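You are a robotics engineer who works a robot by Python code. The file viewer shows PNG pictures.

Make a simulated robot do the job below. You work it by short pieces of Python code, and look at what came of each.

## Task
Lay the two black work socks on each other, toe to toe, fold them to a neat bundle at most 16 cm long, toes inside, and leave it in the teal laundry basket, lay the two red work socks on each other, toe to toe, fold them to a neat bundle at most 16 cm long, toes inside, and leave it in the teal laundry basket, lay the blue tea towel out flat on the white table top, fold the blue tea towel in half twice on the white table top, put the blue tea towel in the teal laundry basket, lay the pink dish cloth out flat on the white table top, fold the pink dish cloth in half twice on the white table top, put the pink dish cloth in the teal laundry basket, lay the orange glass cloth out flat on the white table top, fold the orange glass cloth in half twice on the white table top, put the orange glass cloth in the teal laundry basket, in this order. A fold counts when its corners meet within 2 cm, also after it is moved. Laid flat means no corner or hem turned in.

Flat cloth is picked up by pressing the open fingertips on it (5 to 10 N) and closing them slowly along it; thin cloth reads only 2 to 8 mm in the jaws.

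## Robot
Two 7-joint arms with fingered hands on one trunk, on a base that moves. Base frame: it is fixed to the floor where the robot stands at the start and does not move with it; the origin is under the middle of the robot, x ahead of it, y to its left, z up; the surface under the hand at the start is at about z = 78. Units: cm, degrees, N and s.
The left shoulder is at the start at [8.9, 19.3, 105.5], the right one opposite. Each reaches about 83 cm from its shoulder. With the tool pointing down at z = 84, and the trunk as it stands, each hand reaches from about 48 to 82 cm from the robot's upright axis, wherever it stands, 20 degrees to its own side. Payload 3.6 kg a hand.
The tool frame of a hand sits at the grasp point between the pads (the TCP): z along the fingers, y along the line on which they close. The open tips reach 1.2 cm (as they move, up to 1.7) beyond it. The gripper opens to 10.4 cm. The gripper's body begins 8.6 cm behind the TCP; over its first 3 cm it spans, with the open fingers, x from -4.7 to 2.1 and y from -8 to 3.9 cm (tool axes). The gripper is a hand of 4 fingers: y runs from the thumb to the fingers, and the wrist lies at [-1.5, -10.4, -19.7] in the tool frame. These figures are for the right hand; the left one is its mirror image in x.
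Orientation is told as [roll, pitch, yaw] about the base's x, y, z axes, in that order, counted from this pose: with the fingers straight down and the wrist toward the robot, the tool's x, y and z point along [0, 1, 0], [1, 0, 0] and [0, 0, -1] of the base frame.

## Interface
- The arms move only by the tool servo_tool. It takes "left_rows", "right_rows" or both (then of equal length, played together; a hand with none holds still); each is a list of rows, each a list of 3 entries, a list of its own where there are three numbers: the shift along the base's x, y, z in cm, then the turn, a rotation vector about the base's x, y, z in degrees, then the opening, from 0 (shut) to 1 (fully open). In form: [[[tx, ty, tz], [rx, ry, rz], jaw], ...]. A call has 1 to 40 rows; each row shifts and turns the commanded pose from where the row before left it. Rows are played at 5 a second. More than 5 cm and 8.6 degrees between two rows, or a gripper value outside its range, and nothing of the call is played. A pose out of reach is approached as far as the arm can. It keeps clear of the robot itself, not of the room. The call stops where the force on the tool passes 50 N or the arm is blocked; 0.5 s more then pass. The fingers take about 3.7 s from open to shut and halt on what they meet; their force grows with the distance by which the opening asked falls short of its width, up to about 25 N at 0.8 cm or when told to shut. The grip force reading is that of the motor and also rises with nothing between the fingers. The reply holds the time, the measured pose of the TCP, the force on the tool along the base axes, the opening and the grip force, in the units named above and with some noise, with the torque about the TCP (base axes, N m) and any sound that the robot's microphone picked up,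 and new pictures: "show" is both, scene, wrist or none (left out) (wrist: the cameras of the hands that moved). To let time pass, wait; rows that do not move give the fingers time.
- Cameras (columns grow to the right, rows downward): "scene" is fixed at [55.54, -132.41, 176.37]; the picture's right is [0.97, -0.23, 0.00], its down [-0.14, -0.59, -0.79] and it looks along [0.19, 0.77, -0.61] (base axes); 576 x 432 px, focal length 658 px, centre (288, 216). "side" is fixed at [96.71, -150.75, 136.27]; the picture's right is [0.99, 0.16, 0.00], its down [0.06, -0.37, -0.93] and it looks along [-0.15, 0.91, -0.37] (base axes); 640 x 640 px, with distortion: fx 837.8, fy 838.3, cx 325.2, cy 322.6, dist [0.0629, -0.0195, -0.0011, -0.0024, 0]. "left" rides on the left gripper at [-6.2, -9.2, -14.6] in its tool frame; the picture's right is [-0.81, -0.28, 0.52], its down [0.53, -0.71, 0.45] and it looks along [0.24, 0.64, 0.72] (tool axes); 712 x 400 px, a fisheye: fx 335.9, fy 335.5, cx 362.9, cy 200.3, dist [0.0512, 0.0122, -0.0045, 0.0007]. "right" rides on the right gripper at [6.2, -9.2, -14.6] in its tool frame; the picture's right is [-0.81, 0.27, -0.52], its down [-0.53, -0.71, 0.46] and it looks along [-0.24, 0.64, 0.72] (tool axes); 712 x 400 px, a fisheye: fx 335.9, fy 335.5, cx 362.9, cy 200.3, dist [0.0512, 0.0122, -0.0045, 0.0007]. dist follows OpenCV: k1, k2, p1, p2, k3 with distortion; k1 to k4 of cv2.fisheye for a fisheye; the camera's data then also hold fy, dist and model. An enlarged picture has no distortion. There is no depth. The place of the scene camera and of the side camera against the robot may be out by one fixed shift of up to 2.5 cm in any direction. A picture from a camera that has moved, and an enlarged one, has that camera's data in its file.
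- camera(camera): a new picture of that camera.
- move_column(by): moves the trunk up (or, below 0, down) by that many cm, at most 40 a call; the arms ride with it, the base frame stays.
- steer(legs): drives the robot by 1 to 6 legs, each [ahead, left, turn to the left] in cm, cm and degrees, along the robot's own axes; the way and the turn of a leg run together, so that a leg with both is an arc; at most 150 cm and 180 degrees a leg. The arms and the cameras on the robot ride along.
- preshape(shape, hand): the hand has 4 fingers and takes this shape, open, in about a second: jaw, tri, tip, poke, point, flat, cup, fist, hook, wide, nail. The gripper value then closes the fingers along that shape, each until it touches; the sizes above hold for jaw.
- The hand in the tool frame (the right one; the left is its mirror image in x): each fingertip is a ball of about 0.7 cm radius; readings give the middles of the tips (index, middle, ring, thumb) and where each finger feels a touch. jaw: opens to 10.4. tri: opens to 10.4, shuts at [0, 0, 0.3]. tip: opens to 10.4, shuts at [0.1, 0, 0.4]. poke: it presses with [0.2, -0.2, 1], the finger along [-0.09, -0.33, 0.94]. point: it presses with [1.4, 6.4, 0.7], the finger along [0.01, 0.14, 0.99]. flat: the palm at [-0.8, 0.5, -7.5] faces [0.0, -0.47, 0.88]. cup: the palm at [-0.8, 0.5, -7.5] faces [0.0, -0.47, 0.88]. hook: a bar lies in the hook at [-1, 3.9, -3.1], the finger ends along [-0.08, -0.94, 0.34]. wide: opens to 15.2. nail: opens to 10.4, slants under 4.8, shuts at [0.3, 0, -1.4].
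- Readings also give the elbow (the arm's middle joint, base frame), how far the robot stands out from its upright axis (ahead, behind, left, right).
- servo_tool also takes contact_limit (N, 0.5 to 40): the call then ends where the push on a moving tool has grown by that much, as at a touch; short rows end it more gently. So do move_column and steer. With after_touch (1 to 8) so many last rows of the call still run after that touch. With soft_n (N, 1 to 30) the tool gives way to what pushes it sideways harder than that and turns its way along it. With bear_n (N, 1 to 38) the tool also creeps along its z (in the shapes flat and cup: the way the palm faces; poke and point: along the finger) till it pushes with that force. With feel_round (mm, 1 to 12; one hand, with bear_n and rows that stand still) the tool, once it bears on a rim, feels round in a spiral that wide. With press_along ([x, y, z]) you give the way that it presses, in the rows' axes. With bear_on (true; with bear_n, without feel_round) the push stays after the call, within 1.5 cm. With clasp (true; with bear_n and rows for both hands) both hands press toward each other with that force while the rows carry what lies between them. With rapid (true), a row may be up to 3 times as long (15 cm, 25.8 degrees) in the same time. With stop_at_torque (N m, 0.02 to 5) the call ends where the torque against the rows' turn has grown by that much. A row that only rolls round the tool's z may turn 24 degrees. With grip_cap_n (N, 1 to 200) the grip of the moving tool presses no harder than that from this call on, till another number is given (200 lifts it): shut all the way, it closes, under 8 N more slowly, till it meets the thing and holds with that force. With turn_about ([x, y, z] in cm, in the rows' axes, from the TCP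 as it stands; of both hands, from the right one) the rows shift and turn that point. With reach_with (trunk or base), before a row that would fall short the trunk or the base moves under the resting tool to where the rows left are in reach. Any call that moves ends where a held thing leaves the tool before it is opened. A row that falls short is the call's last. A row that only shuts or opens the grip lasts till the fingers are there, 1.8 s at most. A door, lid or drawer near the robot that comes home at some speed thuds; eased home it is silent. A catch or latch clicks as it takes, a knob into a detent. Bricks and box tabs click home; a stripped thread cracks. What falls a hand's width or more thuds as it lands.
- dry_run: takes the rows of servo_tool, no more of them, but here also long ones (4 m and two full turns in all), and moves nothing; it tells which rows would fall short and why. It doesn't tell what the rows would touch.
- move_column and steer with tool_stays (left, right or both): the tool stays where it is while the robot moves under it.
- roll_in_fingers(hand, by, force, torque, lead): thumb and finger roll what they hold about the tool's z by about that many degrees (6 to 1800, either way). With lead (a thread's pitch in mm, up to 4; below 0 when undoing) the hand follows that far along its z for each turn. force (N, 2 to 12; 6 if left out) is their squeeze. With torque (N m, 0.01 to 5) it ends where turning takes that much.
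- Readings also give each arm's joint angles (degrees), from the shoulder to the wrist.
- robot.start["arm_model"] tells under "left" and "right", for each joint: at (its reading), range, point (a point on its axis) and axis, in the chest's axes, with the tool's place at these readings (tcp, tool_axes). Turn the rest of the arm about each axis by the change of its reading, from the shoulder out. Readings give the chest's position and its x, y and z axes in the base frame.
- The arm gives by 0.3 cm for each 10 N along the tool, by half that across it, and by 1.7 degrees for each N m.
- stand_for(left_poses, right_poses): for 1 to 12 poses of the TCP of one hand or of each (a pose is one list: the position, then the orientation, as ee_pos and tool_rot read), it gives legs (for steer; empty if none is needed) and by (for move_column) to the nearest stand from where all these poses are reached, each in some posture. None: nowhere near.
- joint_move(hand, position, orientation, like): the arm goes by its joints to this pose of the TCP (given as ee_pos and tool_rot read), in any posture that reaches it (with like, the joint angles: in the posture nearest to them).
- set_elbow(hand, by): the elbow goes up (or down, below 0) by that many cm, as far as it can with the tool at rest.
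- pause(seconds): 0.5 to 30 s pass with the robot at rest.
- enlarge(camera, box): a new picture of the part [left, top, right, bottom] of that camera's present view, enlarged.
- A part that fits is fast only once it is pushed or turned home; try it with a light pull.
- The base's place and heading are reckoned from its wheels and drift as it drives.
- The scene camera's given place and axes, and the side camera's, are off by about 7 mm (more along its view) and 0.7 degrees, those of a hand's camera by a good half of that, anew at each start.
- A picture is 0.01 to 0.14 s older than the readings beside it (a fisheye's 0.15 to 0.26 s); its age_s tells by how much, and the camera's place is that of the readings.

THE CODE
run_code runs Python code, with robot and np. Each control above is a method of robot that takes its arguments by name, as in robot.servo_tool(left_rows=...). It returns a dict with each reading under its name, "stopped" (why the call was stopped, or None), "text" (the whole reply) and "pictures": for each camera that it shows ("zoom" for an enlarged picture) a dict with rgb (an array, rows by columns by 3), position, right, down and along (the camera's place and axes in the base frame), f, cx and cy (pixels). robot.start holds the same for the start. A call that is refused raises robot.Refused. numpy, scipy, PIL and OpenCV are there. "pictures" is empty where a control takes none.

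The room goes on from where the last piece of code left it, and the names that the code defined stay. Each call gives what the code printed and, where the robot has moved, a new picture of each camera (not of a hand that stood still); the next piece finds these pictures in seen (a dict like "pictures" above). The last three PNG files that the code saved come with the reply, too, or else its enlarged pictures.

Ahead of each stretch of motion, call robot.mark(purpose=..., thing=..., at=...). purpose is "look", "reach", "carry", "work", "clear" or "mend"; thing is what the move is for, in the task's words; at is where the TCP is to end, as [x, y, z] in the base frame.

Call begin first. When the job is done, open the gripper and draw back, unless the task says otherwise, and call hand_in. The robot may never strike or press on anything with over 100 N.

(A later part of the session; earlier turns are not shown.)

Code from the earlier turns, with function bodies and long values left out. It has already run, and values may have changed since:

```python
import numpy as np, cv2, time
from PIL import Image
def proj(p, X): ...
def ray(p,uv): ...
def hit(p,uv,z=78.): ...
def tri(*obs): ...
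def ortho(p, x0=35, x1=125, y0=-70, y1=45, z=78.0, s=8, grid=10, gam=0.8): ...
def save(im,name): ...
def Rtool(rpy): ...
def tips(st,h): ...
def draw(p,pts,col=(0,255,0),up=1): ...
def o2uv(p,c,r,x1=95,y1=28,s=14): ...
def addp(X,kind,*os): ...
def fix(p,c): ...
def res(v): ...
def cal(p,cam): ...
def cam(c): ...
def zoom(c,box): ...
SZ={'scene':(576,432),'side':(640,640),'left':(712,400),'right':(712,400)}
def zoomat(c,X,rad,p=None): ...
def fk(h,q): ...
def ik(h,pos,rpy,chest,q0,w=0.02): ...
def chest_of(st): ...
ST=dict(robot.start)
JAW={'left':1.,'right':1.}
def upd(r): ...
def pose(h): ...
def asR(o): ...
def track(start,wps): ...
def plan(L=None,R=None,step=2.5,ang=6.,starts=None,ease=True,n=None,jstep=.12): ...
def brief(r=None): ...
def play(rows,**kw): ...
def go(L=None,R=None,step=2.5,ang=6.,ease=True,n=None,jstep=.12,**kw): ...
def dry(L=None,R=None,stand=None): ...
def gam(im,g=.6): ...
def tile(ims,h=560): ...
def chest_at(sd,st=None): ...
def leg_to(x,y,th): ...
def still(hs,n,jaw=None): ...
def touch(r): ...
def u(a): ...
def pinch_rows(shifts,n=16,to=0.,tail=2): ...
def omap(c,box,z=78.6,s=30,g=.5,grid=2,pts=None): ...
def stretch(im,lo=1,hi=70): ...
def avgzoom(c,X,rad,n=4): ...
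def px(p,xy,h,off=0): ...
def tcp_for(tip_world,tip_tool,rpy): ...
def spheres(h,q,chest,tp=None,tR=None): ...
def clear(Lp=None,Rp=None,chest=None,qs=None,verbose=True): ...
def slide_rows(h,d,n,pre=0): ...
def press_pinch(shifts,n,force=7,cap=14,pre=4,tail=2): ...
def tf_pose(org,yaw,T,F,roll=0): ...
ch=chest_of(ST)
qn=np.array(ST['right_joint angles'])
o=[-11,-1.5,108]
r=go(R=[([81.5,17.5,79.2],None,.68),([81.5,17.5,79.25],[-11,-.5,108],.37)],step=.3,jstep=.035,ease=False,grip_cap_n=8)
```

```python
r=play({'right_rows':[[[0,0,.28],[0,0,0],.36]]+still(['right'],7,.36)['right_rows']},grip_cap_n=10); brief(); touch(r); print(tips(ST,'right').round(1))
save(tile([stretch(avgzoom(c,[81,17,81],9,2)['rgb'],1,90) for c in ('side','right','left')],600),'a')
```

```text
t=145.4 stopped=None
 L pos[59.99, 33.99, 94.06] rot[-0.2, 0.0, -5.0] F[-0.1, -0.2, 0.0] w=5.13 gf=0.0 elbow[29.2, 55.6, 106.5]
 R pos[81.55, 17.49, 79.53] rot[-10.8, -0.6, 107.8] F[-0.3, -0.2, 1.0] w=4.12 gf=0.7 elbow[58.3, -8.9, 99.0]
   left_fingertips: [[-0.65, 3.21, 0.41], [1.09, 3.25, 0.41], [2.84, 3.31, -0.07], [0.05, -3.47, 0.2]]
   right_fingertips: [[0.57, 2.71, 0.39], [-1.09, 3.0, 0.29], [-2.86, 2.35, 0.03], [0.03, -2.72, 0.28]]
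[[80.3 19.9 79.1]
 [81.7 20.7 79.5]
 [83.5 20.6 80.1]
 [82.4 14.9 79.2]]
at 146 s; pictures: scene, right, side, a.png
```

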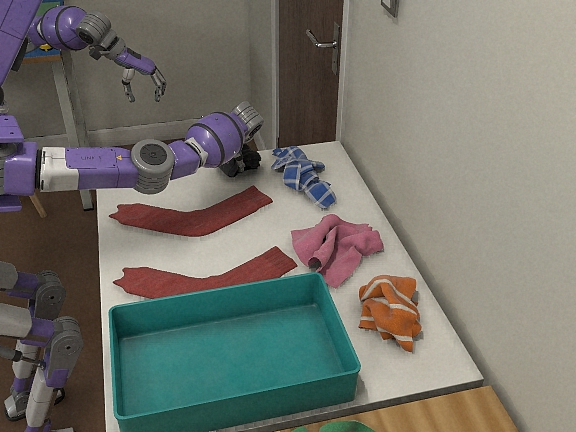

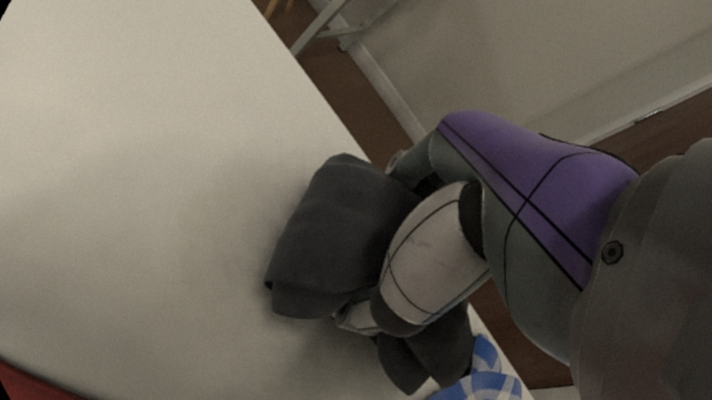

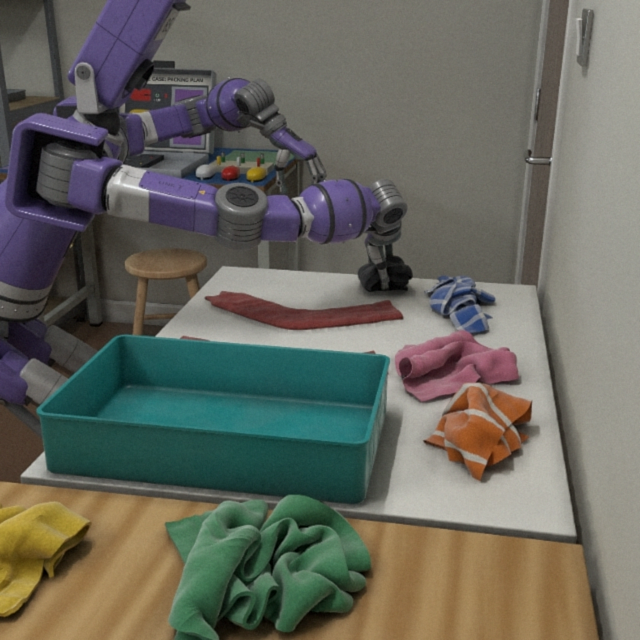

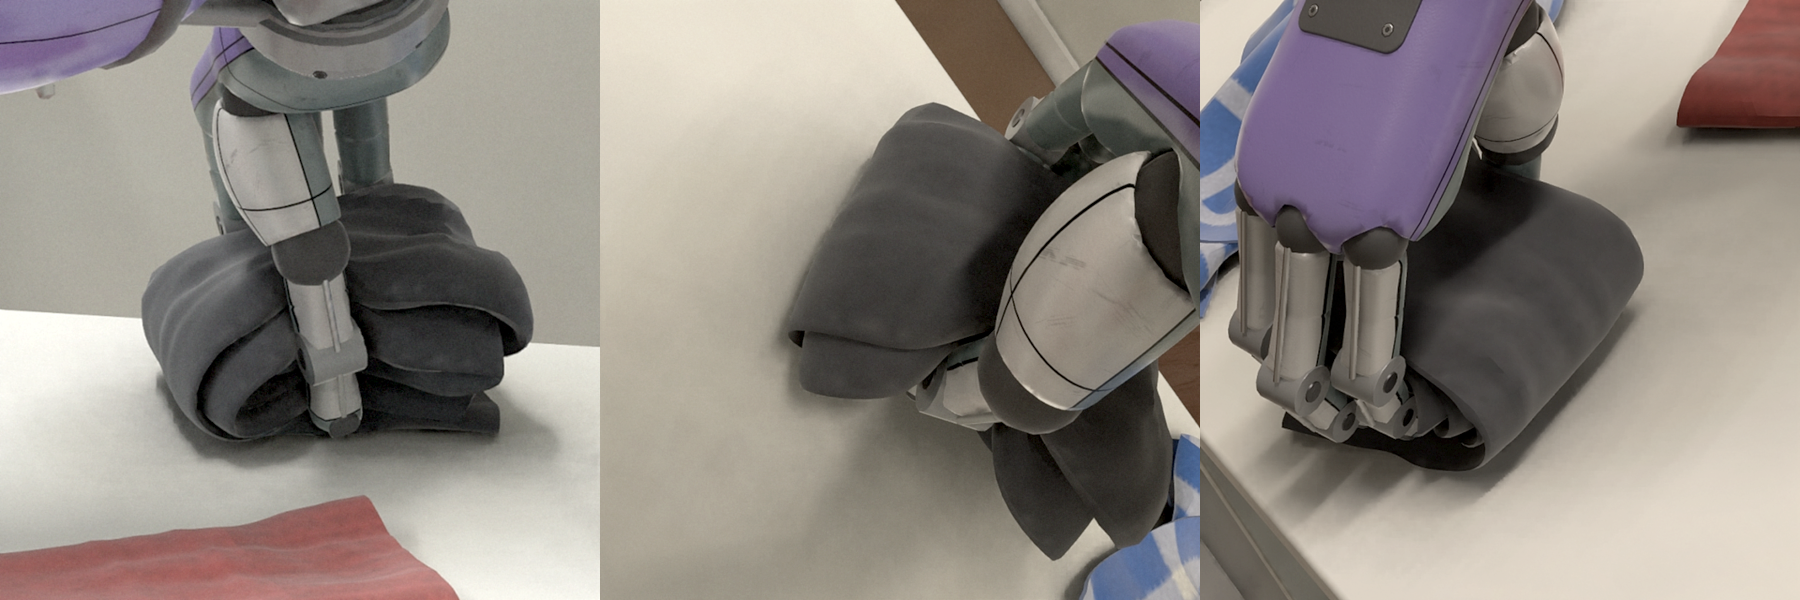

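```python
robot.mark(purpose='carry',thing='black sock bundle to the teal laundry basket',at=[60,-46,81])
r=go(R=[([81,17,84.5],)],step=1.2); touch(r)
save(tile([stretch(avgzoom(c,[81,17,83],10,2)['rgb'],1,90) for c in ('side','right','left')],600),'a')
```

```text
t=147.2 stopped=None
 L pos[59.99, 33.99, 94.06] rot[-0.2, 0.0, -4.9] F[-0.1, -0.1, 0.0] w=5.13 gf=0.0 elbow[29.2, 55.6, 106.5]
 R pos[80.97, 16.99, 84.47] rot[-10.8, -0.5, 107.7] F[-0.3, 0.0, 0.0] w=4.09 gf=0.7 elbow[58.7, -10.5, 100.8]
   left_fingertips: [[-0.65, 3.21, 0.41], [1.09, 3.25, 0.41], [2.84, 3.31, -0.07], [0.05, -3.47, 0.2]]
   right_fingertips: [[0.57, 2.71, 0.39], [-1.09, 3.0, 0.29], [-2.77, 2.32, -0.01], [0.03, -2.72, 0.28]]
at 149 s; pictures: scene, right, side, a.png
```

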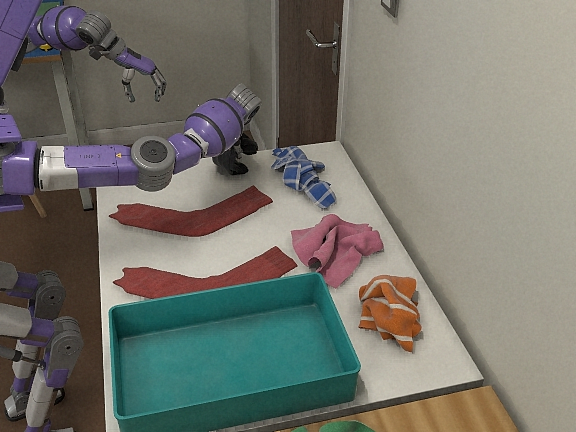

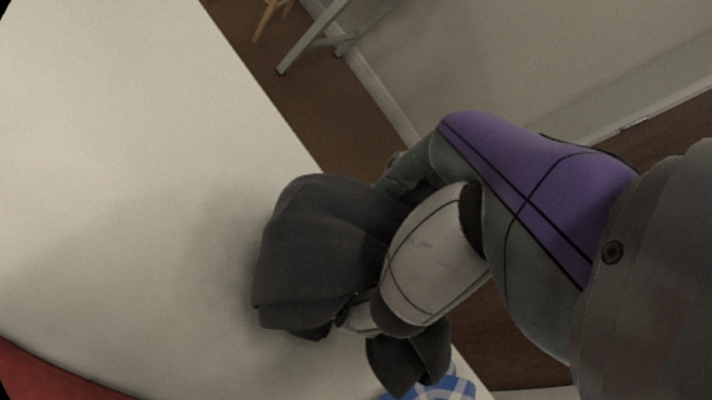

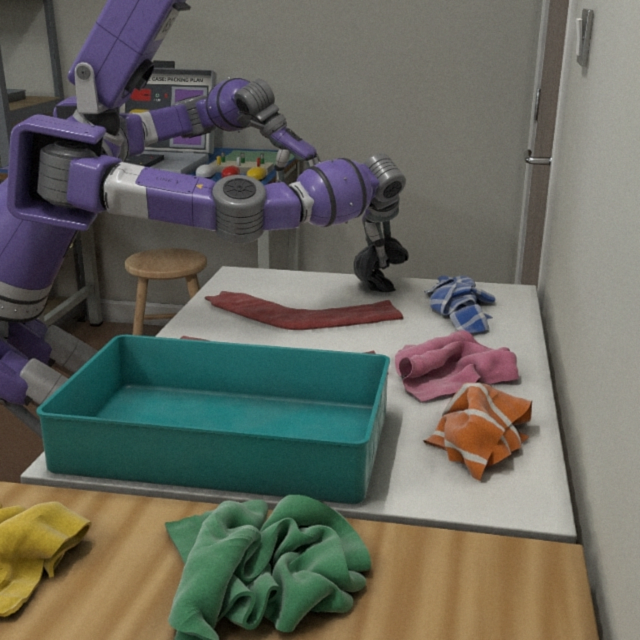

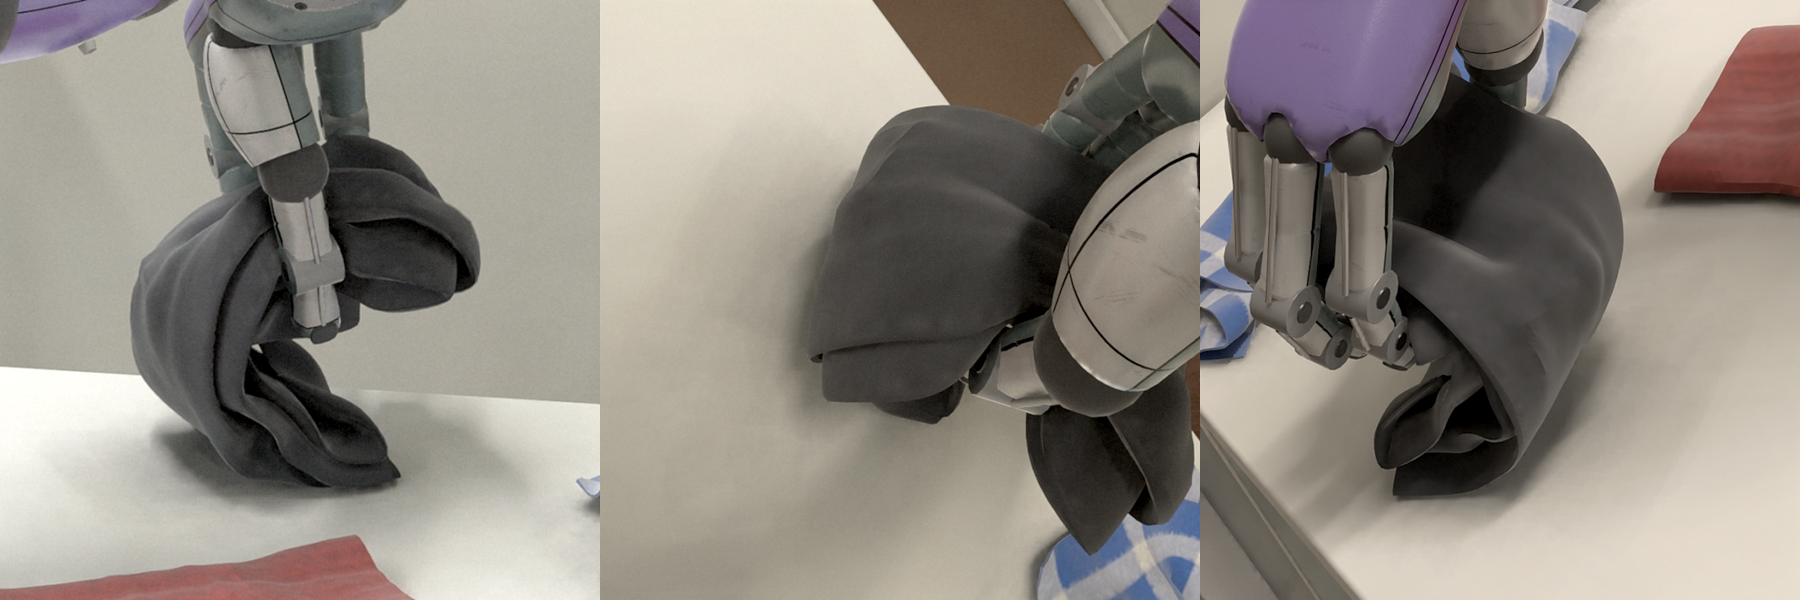

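```python
robot.mark(purpose='carry',thing='black sock bundle to the teal laundry basket',at=[79,-54,81])
r=play(still(['right'],3,.27),grip_cap_n=10); brief()
r=go(R=[([79.5,16,90],),([76,8,99],[-5,0,90]),([73,-8,103],[0,0,60])],step=2.6,ang=5); touch(r)
save(tile([stretch(avgzoom(c,[73,-8,97],13,2)['rgb'],1,90) for c in ('side','scene','left')],600),'a')
```

```text
t=150.7 stopped=None
 L pos[59.99, 33.99, 94.06] rot[-0.2, 0.0, -5.0] F[-0.1, 0.0, 0.2] w=5.13 gf=0.0 elbow[29.2, 55.6, 106.5]
 R pos[80.97, 17.01, 84.48] rot[-10.8, -0.6, 107.8] F[0.0, 0.1, 0.1] w=4.01 gf=0.1 elbow[58.7, -10.5, 100.8]
t=154.2 stopped=None
 L pos[60.0, 33.99, 94.07] rot[-0.2, 0.0, -4.9] F[-0.2, 0.1, 0.0] w=5.13 gf=0.0 elbow[29.3, 55.6, 106.4]
 R pos[72.95, -8.0, 103.05] rot[0.1, -0.2, 60.2] F[0.0, 0.0, -0.1] w=4.03 gf=0.0 elbow[49.8, -33.3, 107.6]
   left_fingertips: [[-0.65, 3.21, 0.41], [1.09, 3.25, 0.41], [2.84, 3.31, -0.07], [0.05, -3.47, 0.2]]
   right_fingertips: [[0.56, 2.8, 0.43], [-1.09, 2.82, 0.34], [-2.82, 2.83, -0.02], [0.01, -2.78, 0.3]]
Traceback (most recent call last):
  File "code56", line 5, in <module>
    save(tile([stretch(avgzoom(c,[73,-8,97],13,2)['rgb'],1,90) for c in ('side','scene','left')],600),'a')
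                       ~~~~~~~^^^^^^^^^^^^^^^^^^^
  File "code20", line 5, in avgzoom
    p=cam(c); zs=[zoomat(c,X,rad,p) for _ in range(n)]; z=dict(zs[0]); z['rgb']=np.mean([q['rgb'] for q in zs],0).round().astype(np.uint8); return z
                  ~~~~~~^^^^^^^^^^^
  File "code6", line 19, in zoomat
    return zoom(c,[l,t,r_,b])
  File "code6", line 12, in zoom
    def zoom(c,box): return cal(robot.enlarge(camera=c,box=[float(b) for b in box])['pictures']['zoom'],c)
                                ~~~~~~~~~~~~~^^^^^^^^^^^^^^^^^^^^^^^^^^^^^^^^^^^^^^
Refused: -82.65938890233076 is not a number from 0 to 400
at 154 s; pictures: scene, right, side, 521_zoom.png, 523_zoom.png, 524_zoom.png
```

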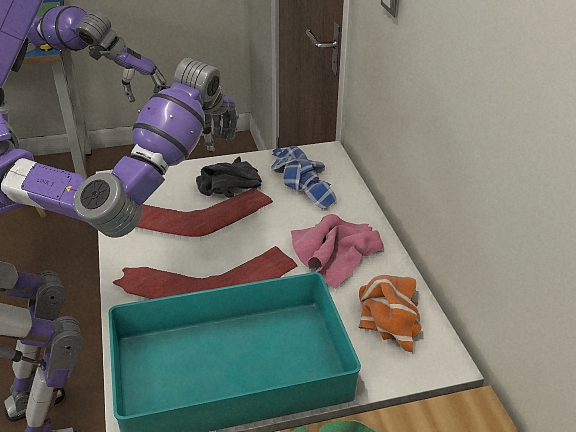

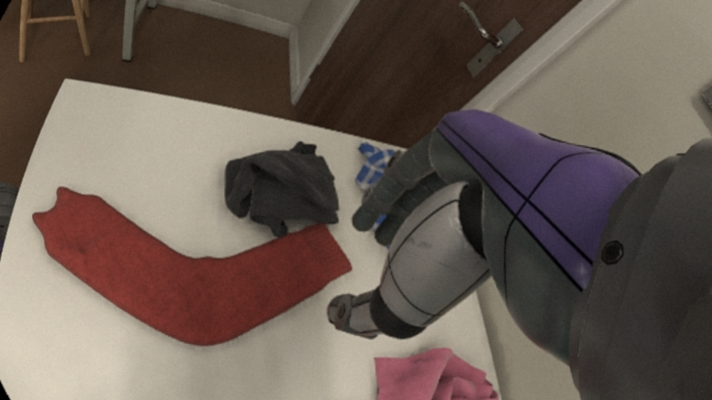

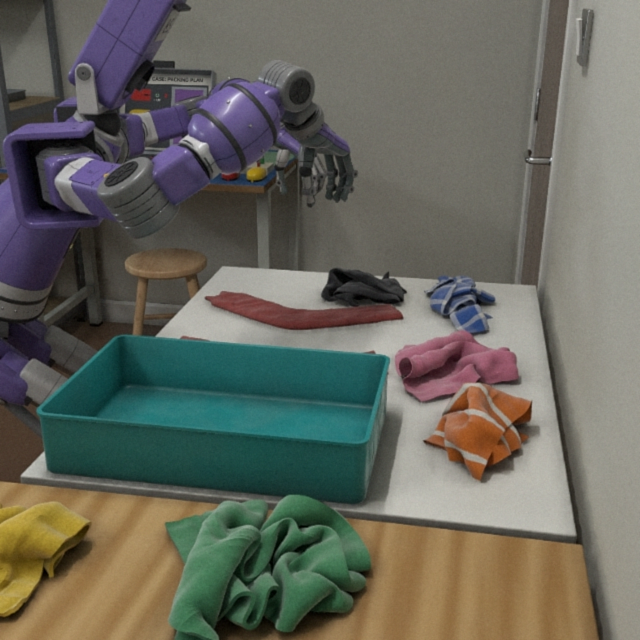

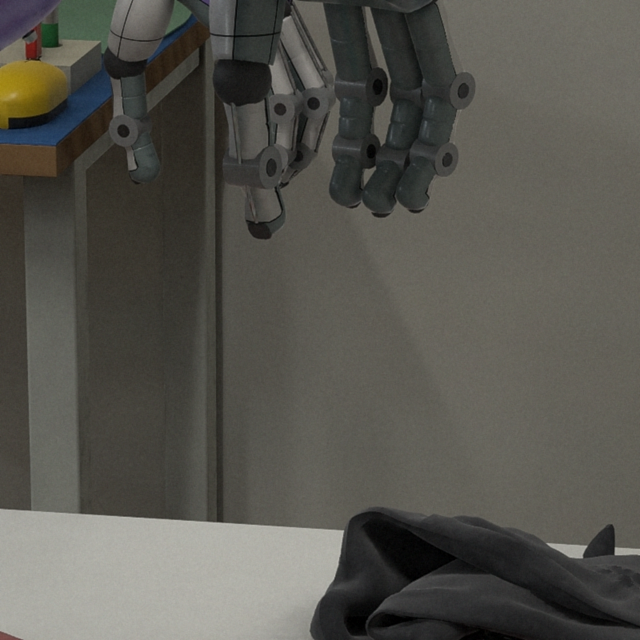

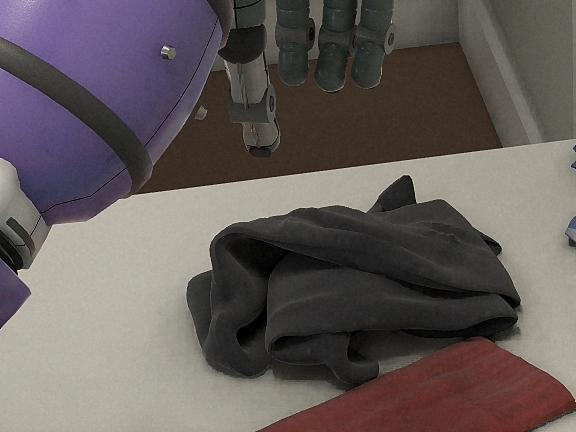

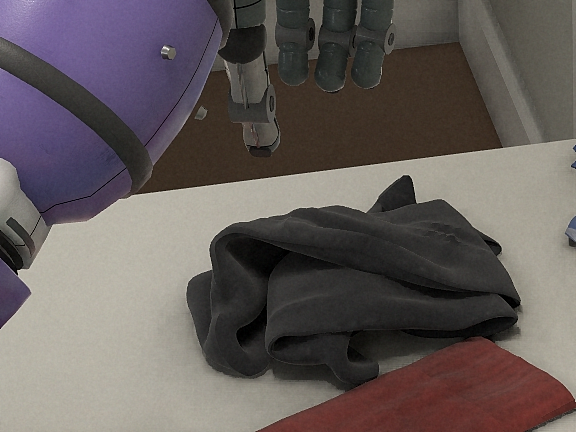

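```python
def vis(c,X,p=None):
    p=p or cam(c); uv=proj(p,np.array(X,float)); W,H=SZ[c]; return 0<uv[0]<W and 0<uv[1]<H
A=[avgzoom(c,[78,14,80],11,3) for c in ('scene','side','right','left')]
save(tile([stretch(a['rgb'],1,80) for a in A[:2]],750),'a'); save(tile([stretch(a['rgb'],1,80) for a in A[2:]],750),'b')
```

```text
at 154 s; pictures: a.png, b.png
```

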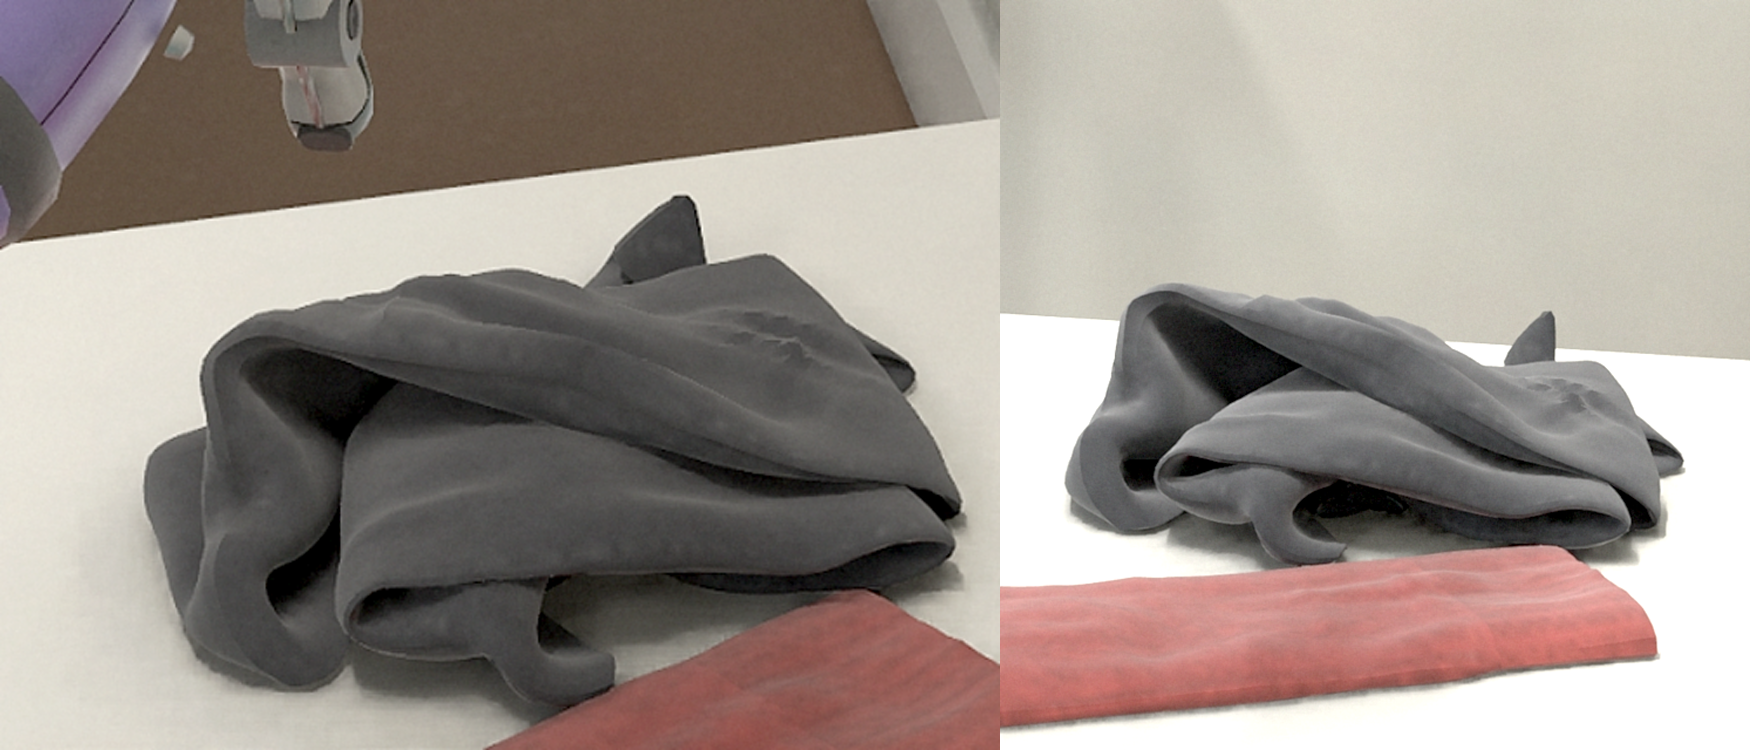

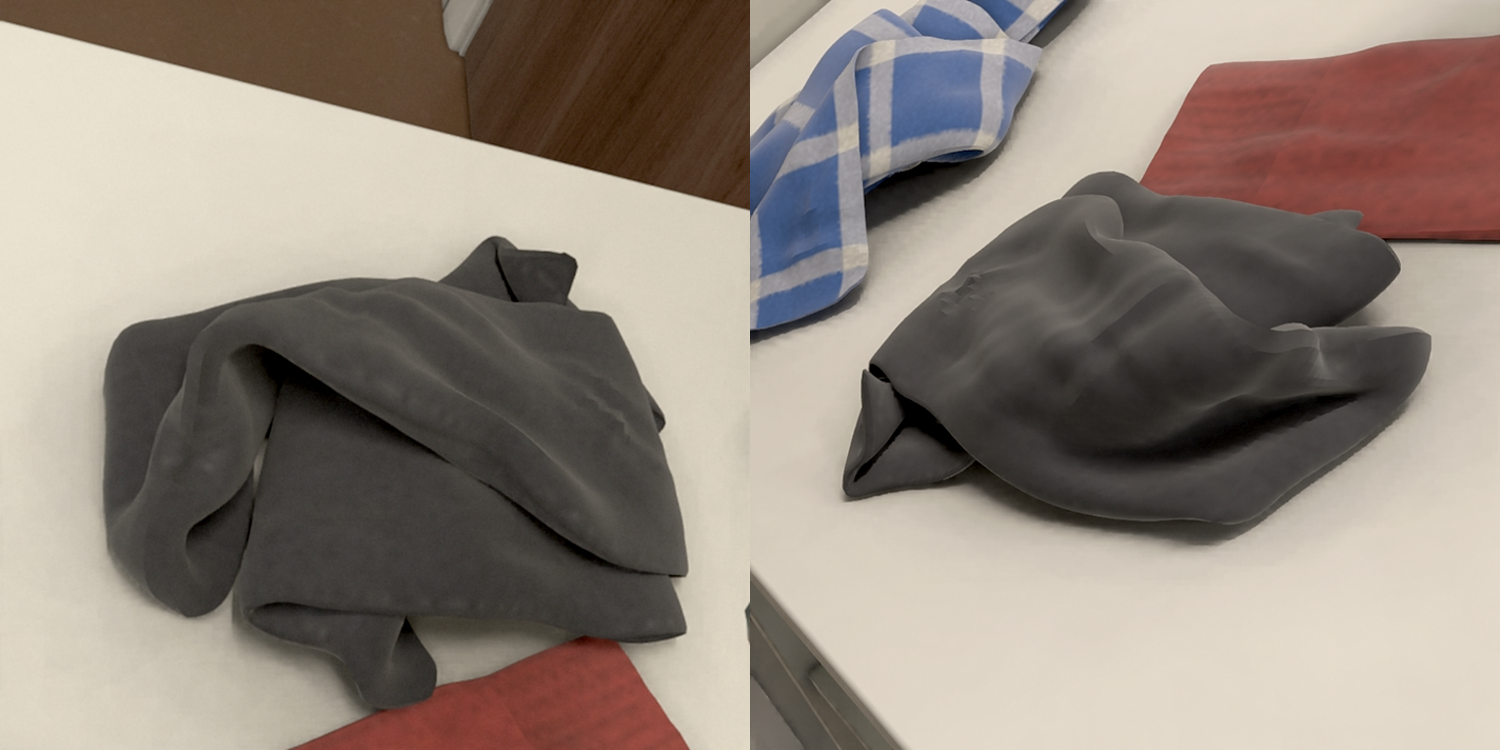

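```python
def T4(A,h,offs,*pts):
    return tri(*[(a,px(a,p,h,o)) for a,p,o in zip(A,pts,offs) if p is not None])
of=(0,1000,0,750)
print('outer R',T4(A,750,of,(958,508),(1655,525),(686,575),None))
print('outer L',T4(A,750,of,(770,256),(1612,363),(610,315),(870,366)))
print('inner R',T4(A,750,of,(953,545),(1630,522),(686,632),None))
print('toe',T4(A,750,of,(685,197),(1548,313),(495,238),None), T4(A,750,of,(913,375),(1682,465),(663,420),None))
save(omap('right',(66,92,2,26),z=79.5,s=28),'a')
```

```text
outer R (array([86.76,  8.45, 78.22]), [0.13, 0.07, 0.08])
outer L (array([84.55, 16.96, 79.8 ]), [0.1, 0.28, 0.26, 0.04])
inner R (array([86.12,  6.12, 79.  ]), [0.07, 0.15, 0.18])
toe (array([82.18, 19.54, 79.9 ]), [0.89, 0.75, 1.5]) (array([87.05, 14.4 , 77.83]), [0.07, 0.06, 0.12])
at 154 s; pictures: a.png
```

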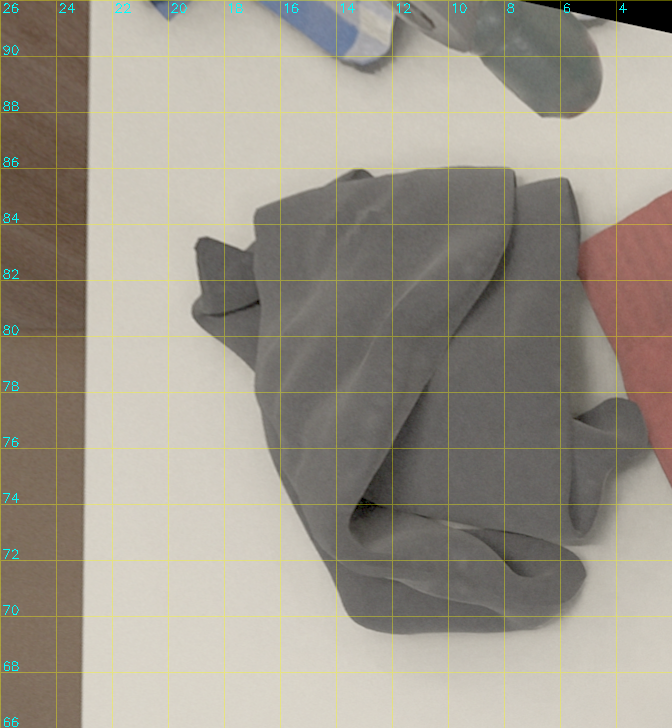

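```python
robot.mark(purpose='mend',thing='black work socks (pick up by the heel fold)',at=[84,10.6,80])
org=(86.6,10.9); yw=6
g0=tf_pose(org,yw,(-4.3,79.75),(1.5,79.0)); g1=tf_pose(org,yw,(-4.2,79.65),(-.5,79.05)); g2=tf_pose(org,yw,(-4.0,79.6),(-2.0,79.7)); print(g0)
t=dry(None,[([80,4,92],[0,0,20]),(g0[0]+[0,0,4],g0[1]),g0,g1,g2,([80,10,92],),([76,8,104],)]); print(t)
if t.startswith('every'):
    r=upd(robot.preshape(shape='jaw',hand='right')); JAW['right']=1.
    r=go(R=[([80,4,93],[0,3,25],.7),(g0[0]+[0,0,4.5],g0[1],g0[2])],step=3.2)
    r=go(R=[g0],step=1.2,contact_limit=5); print(tips(ST,'right').round(1))
    r=go(R=[g1,g2,(g2[0],g2[1],0.),(g2[0],g2[1],0.)],step=.25,ang=2,jstep=.03,ease=False,grip_cap_n=16); touch(r)
    save(tile([stretch(avgzoom(c,[83,11,80],8,2)['rgb'],1,85) for c in ('side','scene','left')],620),'b')
```

```text
(array([85.24758217, 10.75785516, 79.72269149]), [0, np.float64(6.584289991386786), 6], 0.430458406552093)
every row is in reach
right fingertips at the last pose, as now bent (base frame): [[78.8, 8.9, 103.8], [78.9, 7.2, 103.8], [79.1, 5.5, 104.2], [73.3, 7.7, 103.4]]
t=158.1 stopped=None
 L pos[59.99, 33.97, 94.07] rot[-0.2, 0.0, -5.0] F[-0.2, 0.1, 0.1] w=5.13 gf=0.0 elbow[29.2, 55.6, 106.6]
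 R pos[85.29, 10.74, 84.14] rot[0.0, 7.1, 5.7] F[0.4, 0.0, -0.1] w=4.52 gf=0.2 elbow[58.8, -13.5, 102.7]
t=160.2 stopped=None
 L pos[59.98, 33.99, 94.07] rot[-0.2, 0.0, -5.0] F[-0.2, 0.1, 0.1] w=5.13 gf=0.1 elbow[29.2, 55.6, 106.6]
 R pos[85.2, 10.81, 79.87] rot[-0.1, 6.5, 6.3] F[0.3, 0.3, 1.1] w=4.54 gf=0.1 elbow[58.6, -13.7, 100.81]
[[87.9 11.7 79.1]
 [88.3 10.1 79. ]
 [88.4  8.4 79.6]
 [82.1 10.5 79.9]]
t=164.3 stopped=None
 L pos[59.98, 33.98, 94.07] rot[-0.2, 0.0, -5.0] F[-0.3, 0.1, 0.0] w=5.13 gf=0.1 elbow[29.3, 55.6, 106.5]
 R pos[83.59, 10.56, 79.99] rot[0.2, -5.3, 5.9] F[0.3, -0.3, 2.2] w=0.92 gf=16.1 elbow[57.9, -17.7, 100.0]
   left_fingertips: [[-0.65, 3.21, 0.41], [1.09, 3.25, 0.41], [2.84, 3.31, -0.07], [0.05, -3.47, 0.2]]
   right_fingertips: [[0.76, 1.27, 0.39], [-1.12, 1.36, 0.41], [-2.79, 0.62, 0.01], [0.24, -0.51, 0.06]]
at 164 s; pictures: scene, right, side
```

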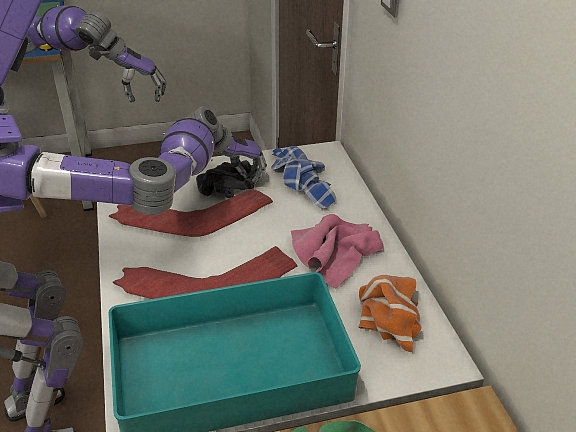

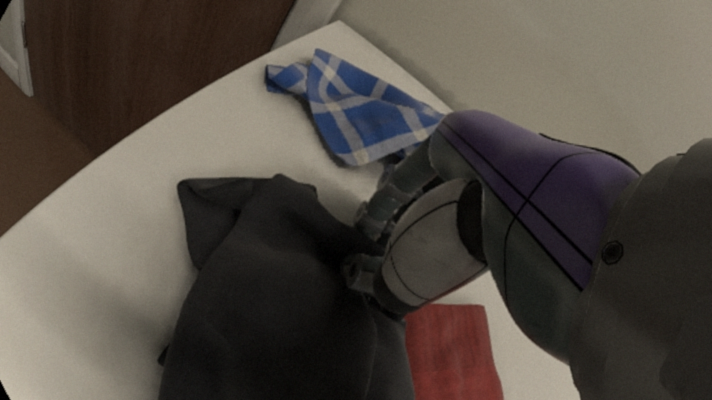

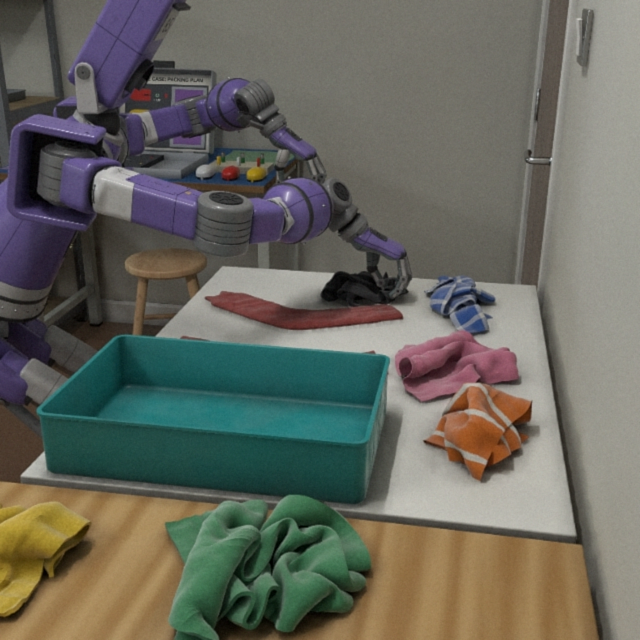

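```python
import os
print(len(os.listdir('.')), os.path.exists('b.png') and time.time()-os.path.getmtime('b.png'))
save(tile([stretch(avgzoom(c,[83,11,80],8,1)['rgb'],1,85) for c in ('side','scene','left')],620),'c')
```

```text
16 16.938157320022583
at 164 s; pictures: none, as the robot has not moved
```

```python
print(os.getcwd()); 
for f in sorted(os.listdir('.')): print(f,os.path.getsize(f),round(time.time()-os.path.getmtime(f)))
print(save)
```

```text
/workdir/runs/start0
.link 36864 0
.mark 0 14
.new 27 14
.shown 4096 114
a.png 531257 114
b.png 1639638 34
blue.png 1290020 2791
c.png 1726545 14
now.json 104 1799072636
o_left.png 447791 3176
o_right.png 577970 3176
o_scene.png 748704 3177
orange.png 1331227 2784
pics 36864 15
pink.png 1346385 2787
printed.txt 0 3217
<function save at 0x7f9b5c198040>
at 164 s; pictures: none, as the robot has not moved
```

View /workdir/runs/start0/c.png

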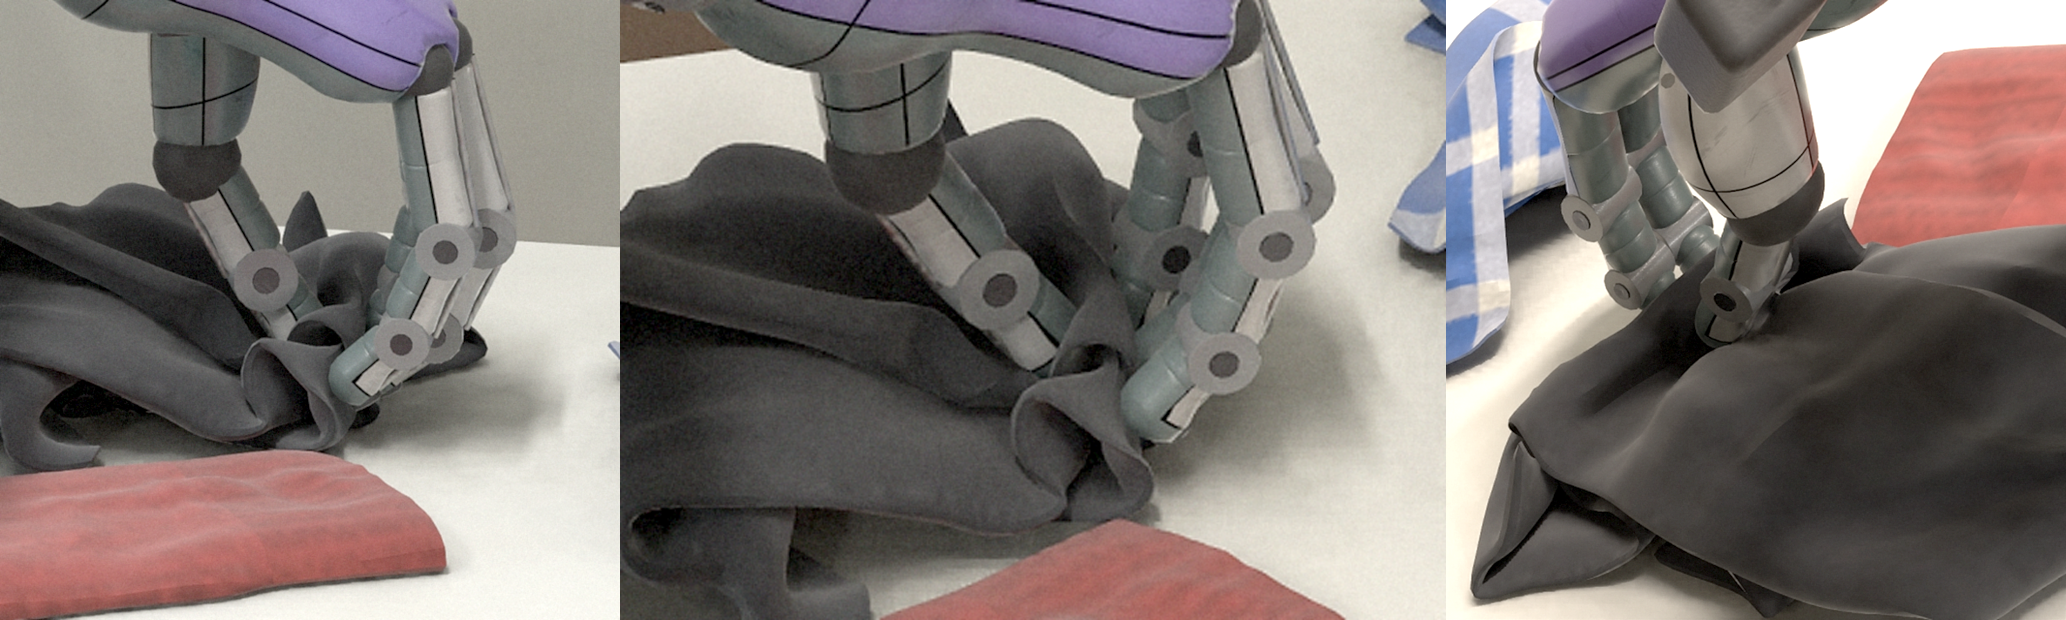

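```python
def save(im,name):
    if max(im.shape[:2])>1900: k=1900/max(im.shape[:2]); im=cv2.resize(im,None,fx=k,fy=k,interpolation=cv2.INTER_AREA)
    Image.fromarray(im).save(name+'.png')
def views(X,rad,cs=('scene','side','left','right'),h=620,n=2,name='a',hi=85,st=True):
    A=[avgzoom(c,X,rad,n) for c in cs if vis(c,X)]
    ims=[stretch(a['rgb'],1,hi) if st else gam(a['rgb'],.8) for a in A]
    W=sum(i.shape[1]*h/i.shape[0] for i in ims)
    if W>1900: h=int(h*1900/W)-1
    save(tile(ims,h),name); offs=np.r_[0,np.cumsum([int(i.shape[1]*h/i.shape[0]) for i in ims])][:-1]
    for a,o in zip(A,offs): a['h']=h; a['off']=o
    return A
def P3(A,*pts): return tri(*[(a,px(a,p,a['h'],a['off'])) for a,p in zip(A,pts) if p is not None])
def H3(a,p,z): return hit(a,px(a,p,a['h'],a['off']),z).round(2)
r=go(R=[([82.5,11,84],[0,-3,6]),([79,12.5,92],[0,0,6])],step=1.6)
if ST['right_grip_width']>.7: r=go(R=[([76,13,101],[0,0,6])],step=2)
A=views([77,13,89],15,cs=('scene','side','left'))
```

```text
t=166.7 stopped=None
 L pos[59.99, 33.99, 94.06] rot[-0.2, 0.0, -5.0] F[-0.1, -0.1, 0.0] w=5.13 gf=0.0 elbow[29.2, 55.6, 106.6]
 R pos[79.04, 12.42, 91.98] rot[0.0, 0.1, 5.9] F[0.5, 0.0, 0.0] w=0.86 gf=16.0 elbow[58.6, -16.6, 105.9]
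t=168.7 stopped=None
 L pos[59.99, 33.99, 94.06] rot[-0.2, 0.0, -5.0] F[-0.2, -0.1, 0.1] w=5.13 gf=0.1 elbow[29.3, 55.6, 106.5]
 R pos[75.98, 13.06, 100.95] rot[0.0, 0.1, 5.9] F[0.1, -0.1, -0.3] w=0.86 gf=16.6 elbow[58.4, -15.5, 110.5]
at 170 s; pictures: scene, right, side, a.png
```

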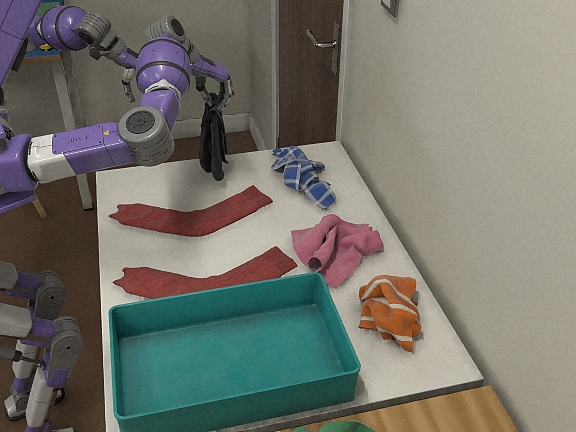

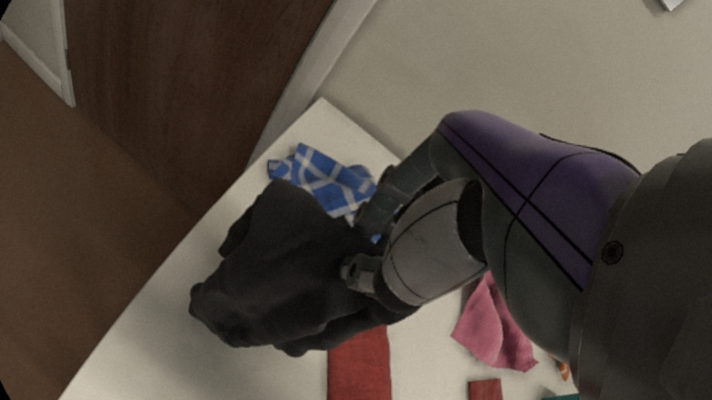

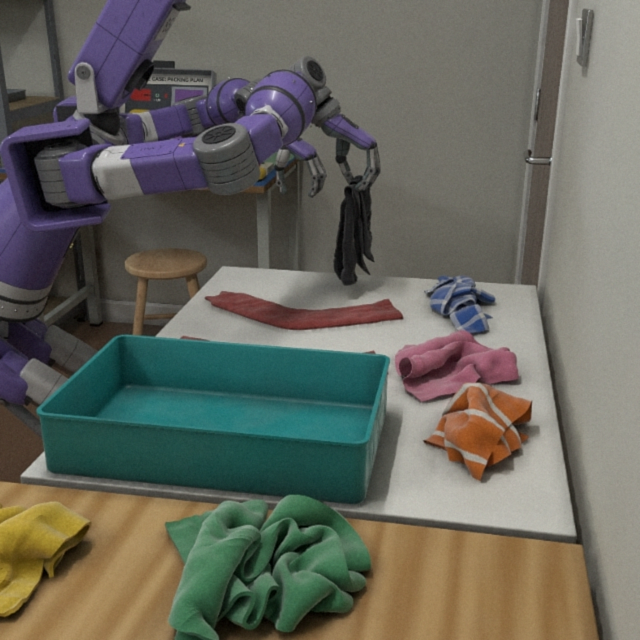

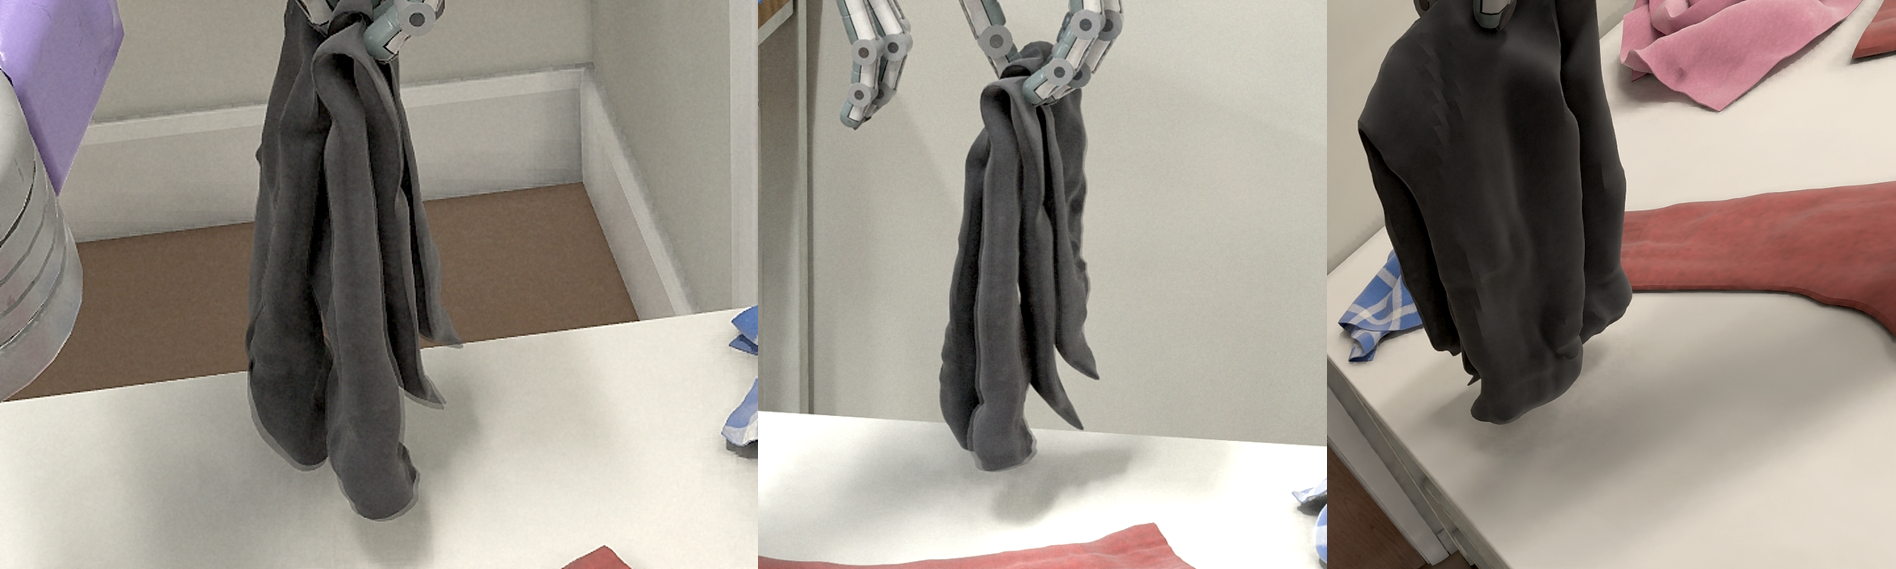

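```python
A=views([76,12,85],9,cs=('scene','side','left'),n=2,hi=75)
B_=views([76,12,97],8,cs=('scene','side','left','right'),n=2,hi=75,name='b')
```

```text
at 170 s; pictures: a.png, b.png
```

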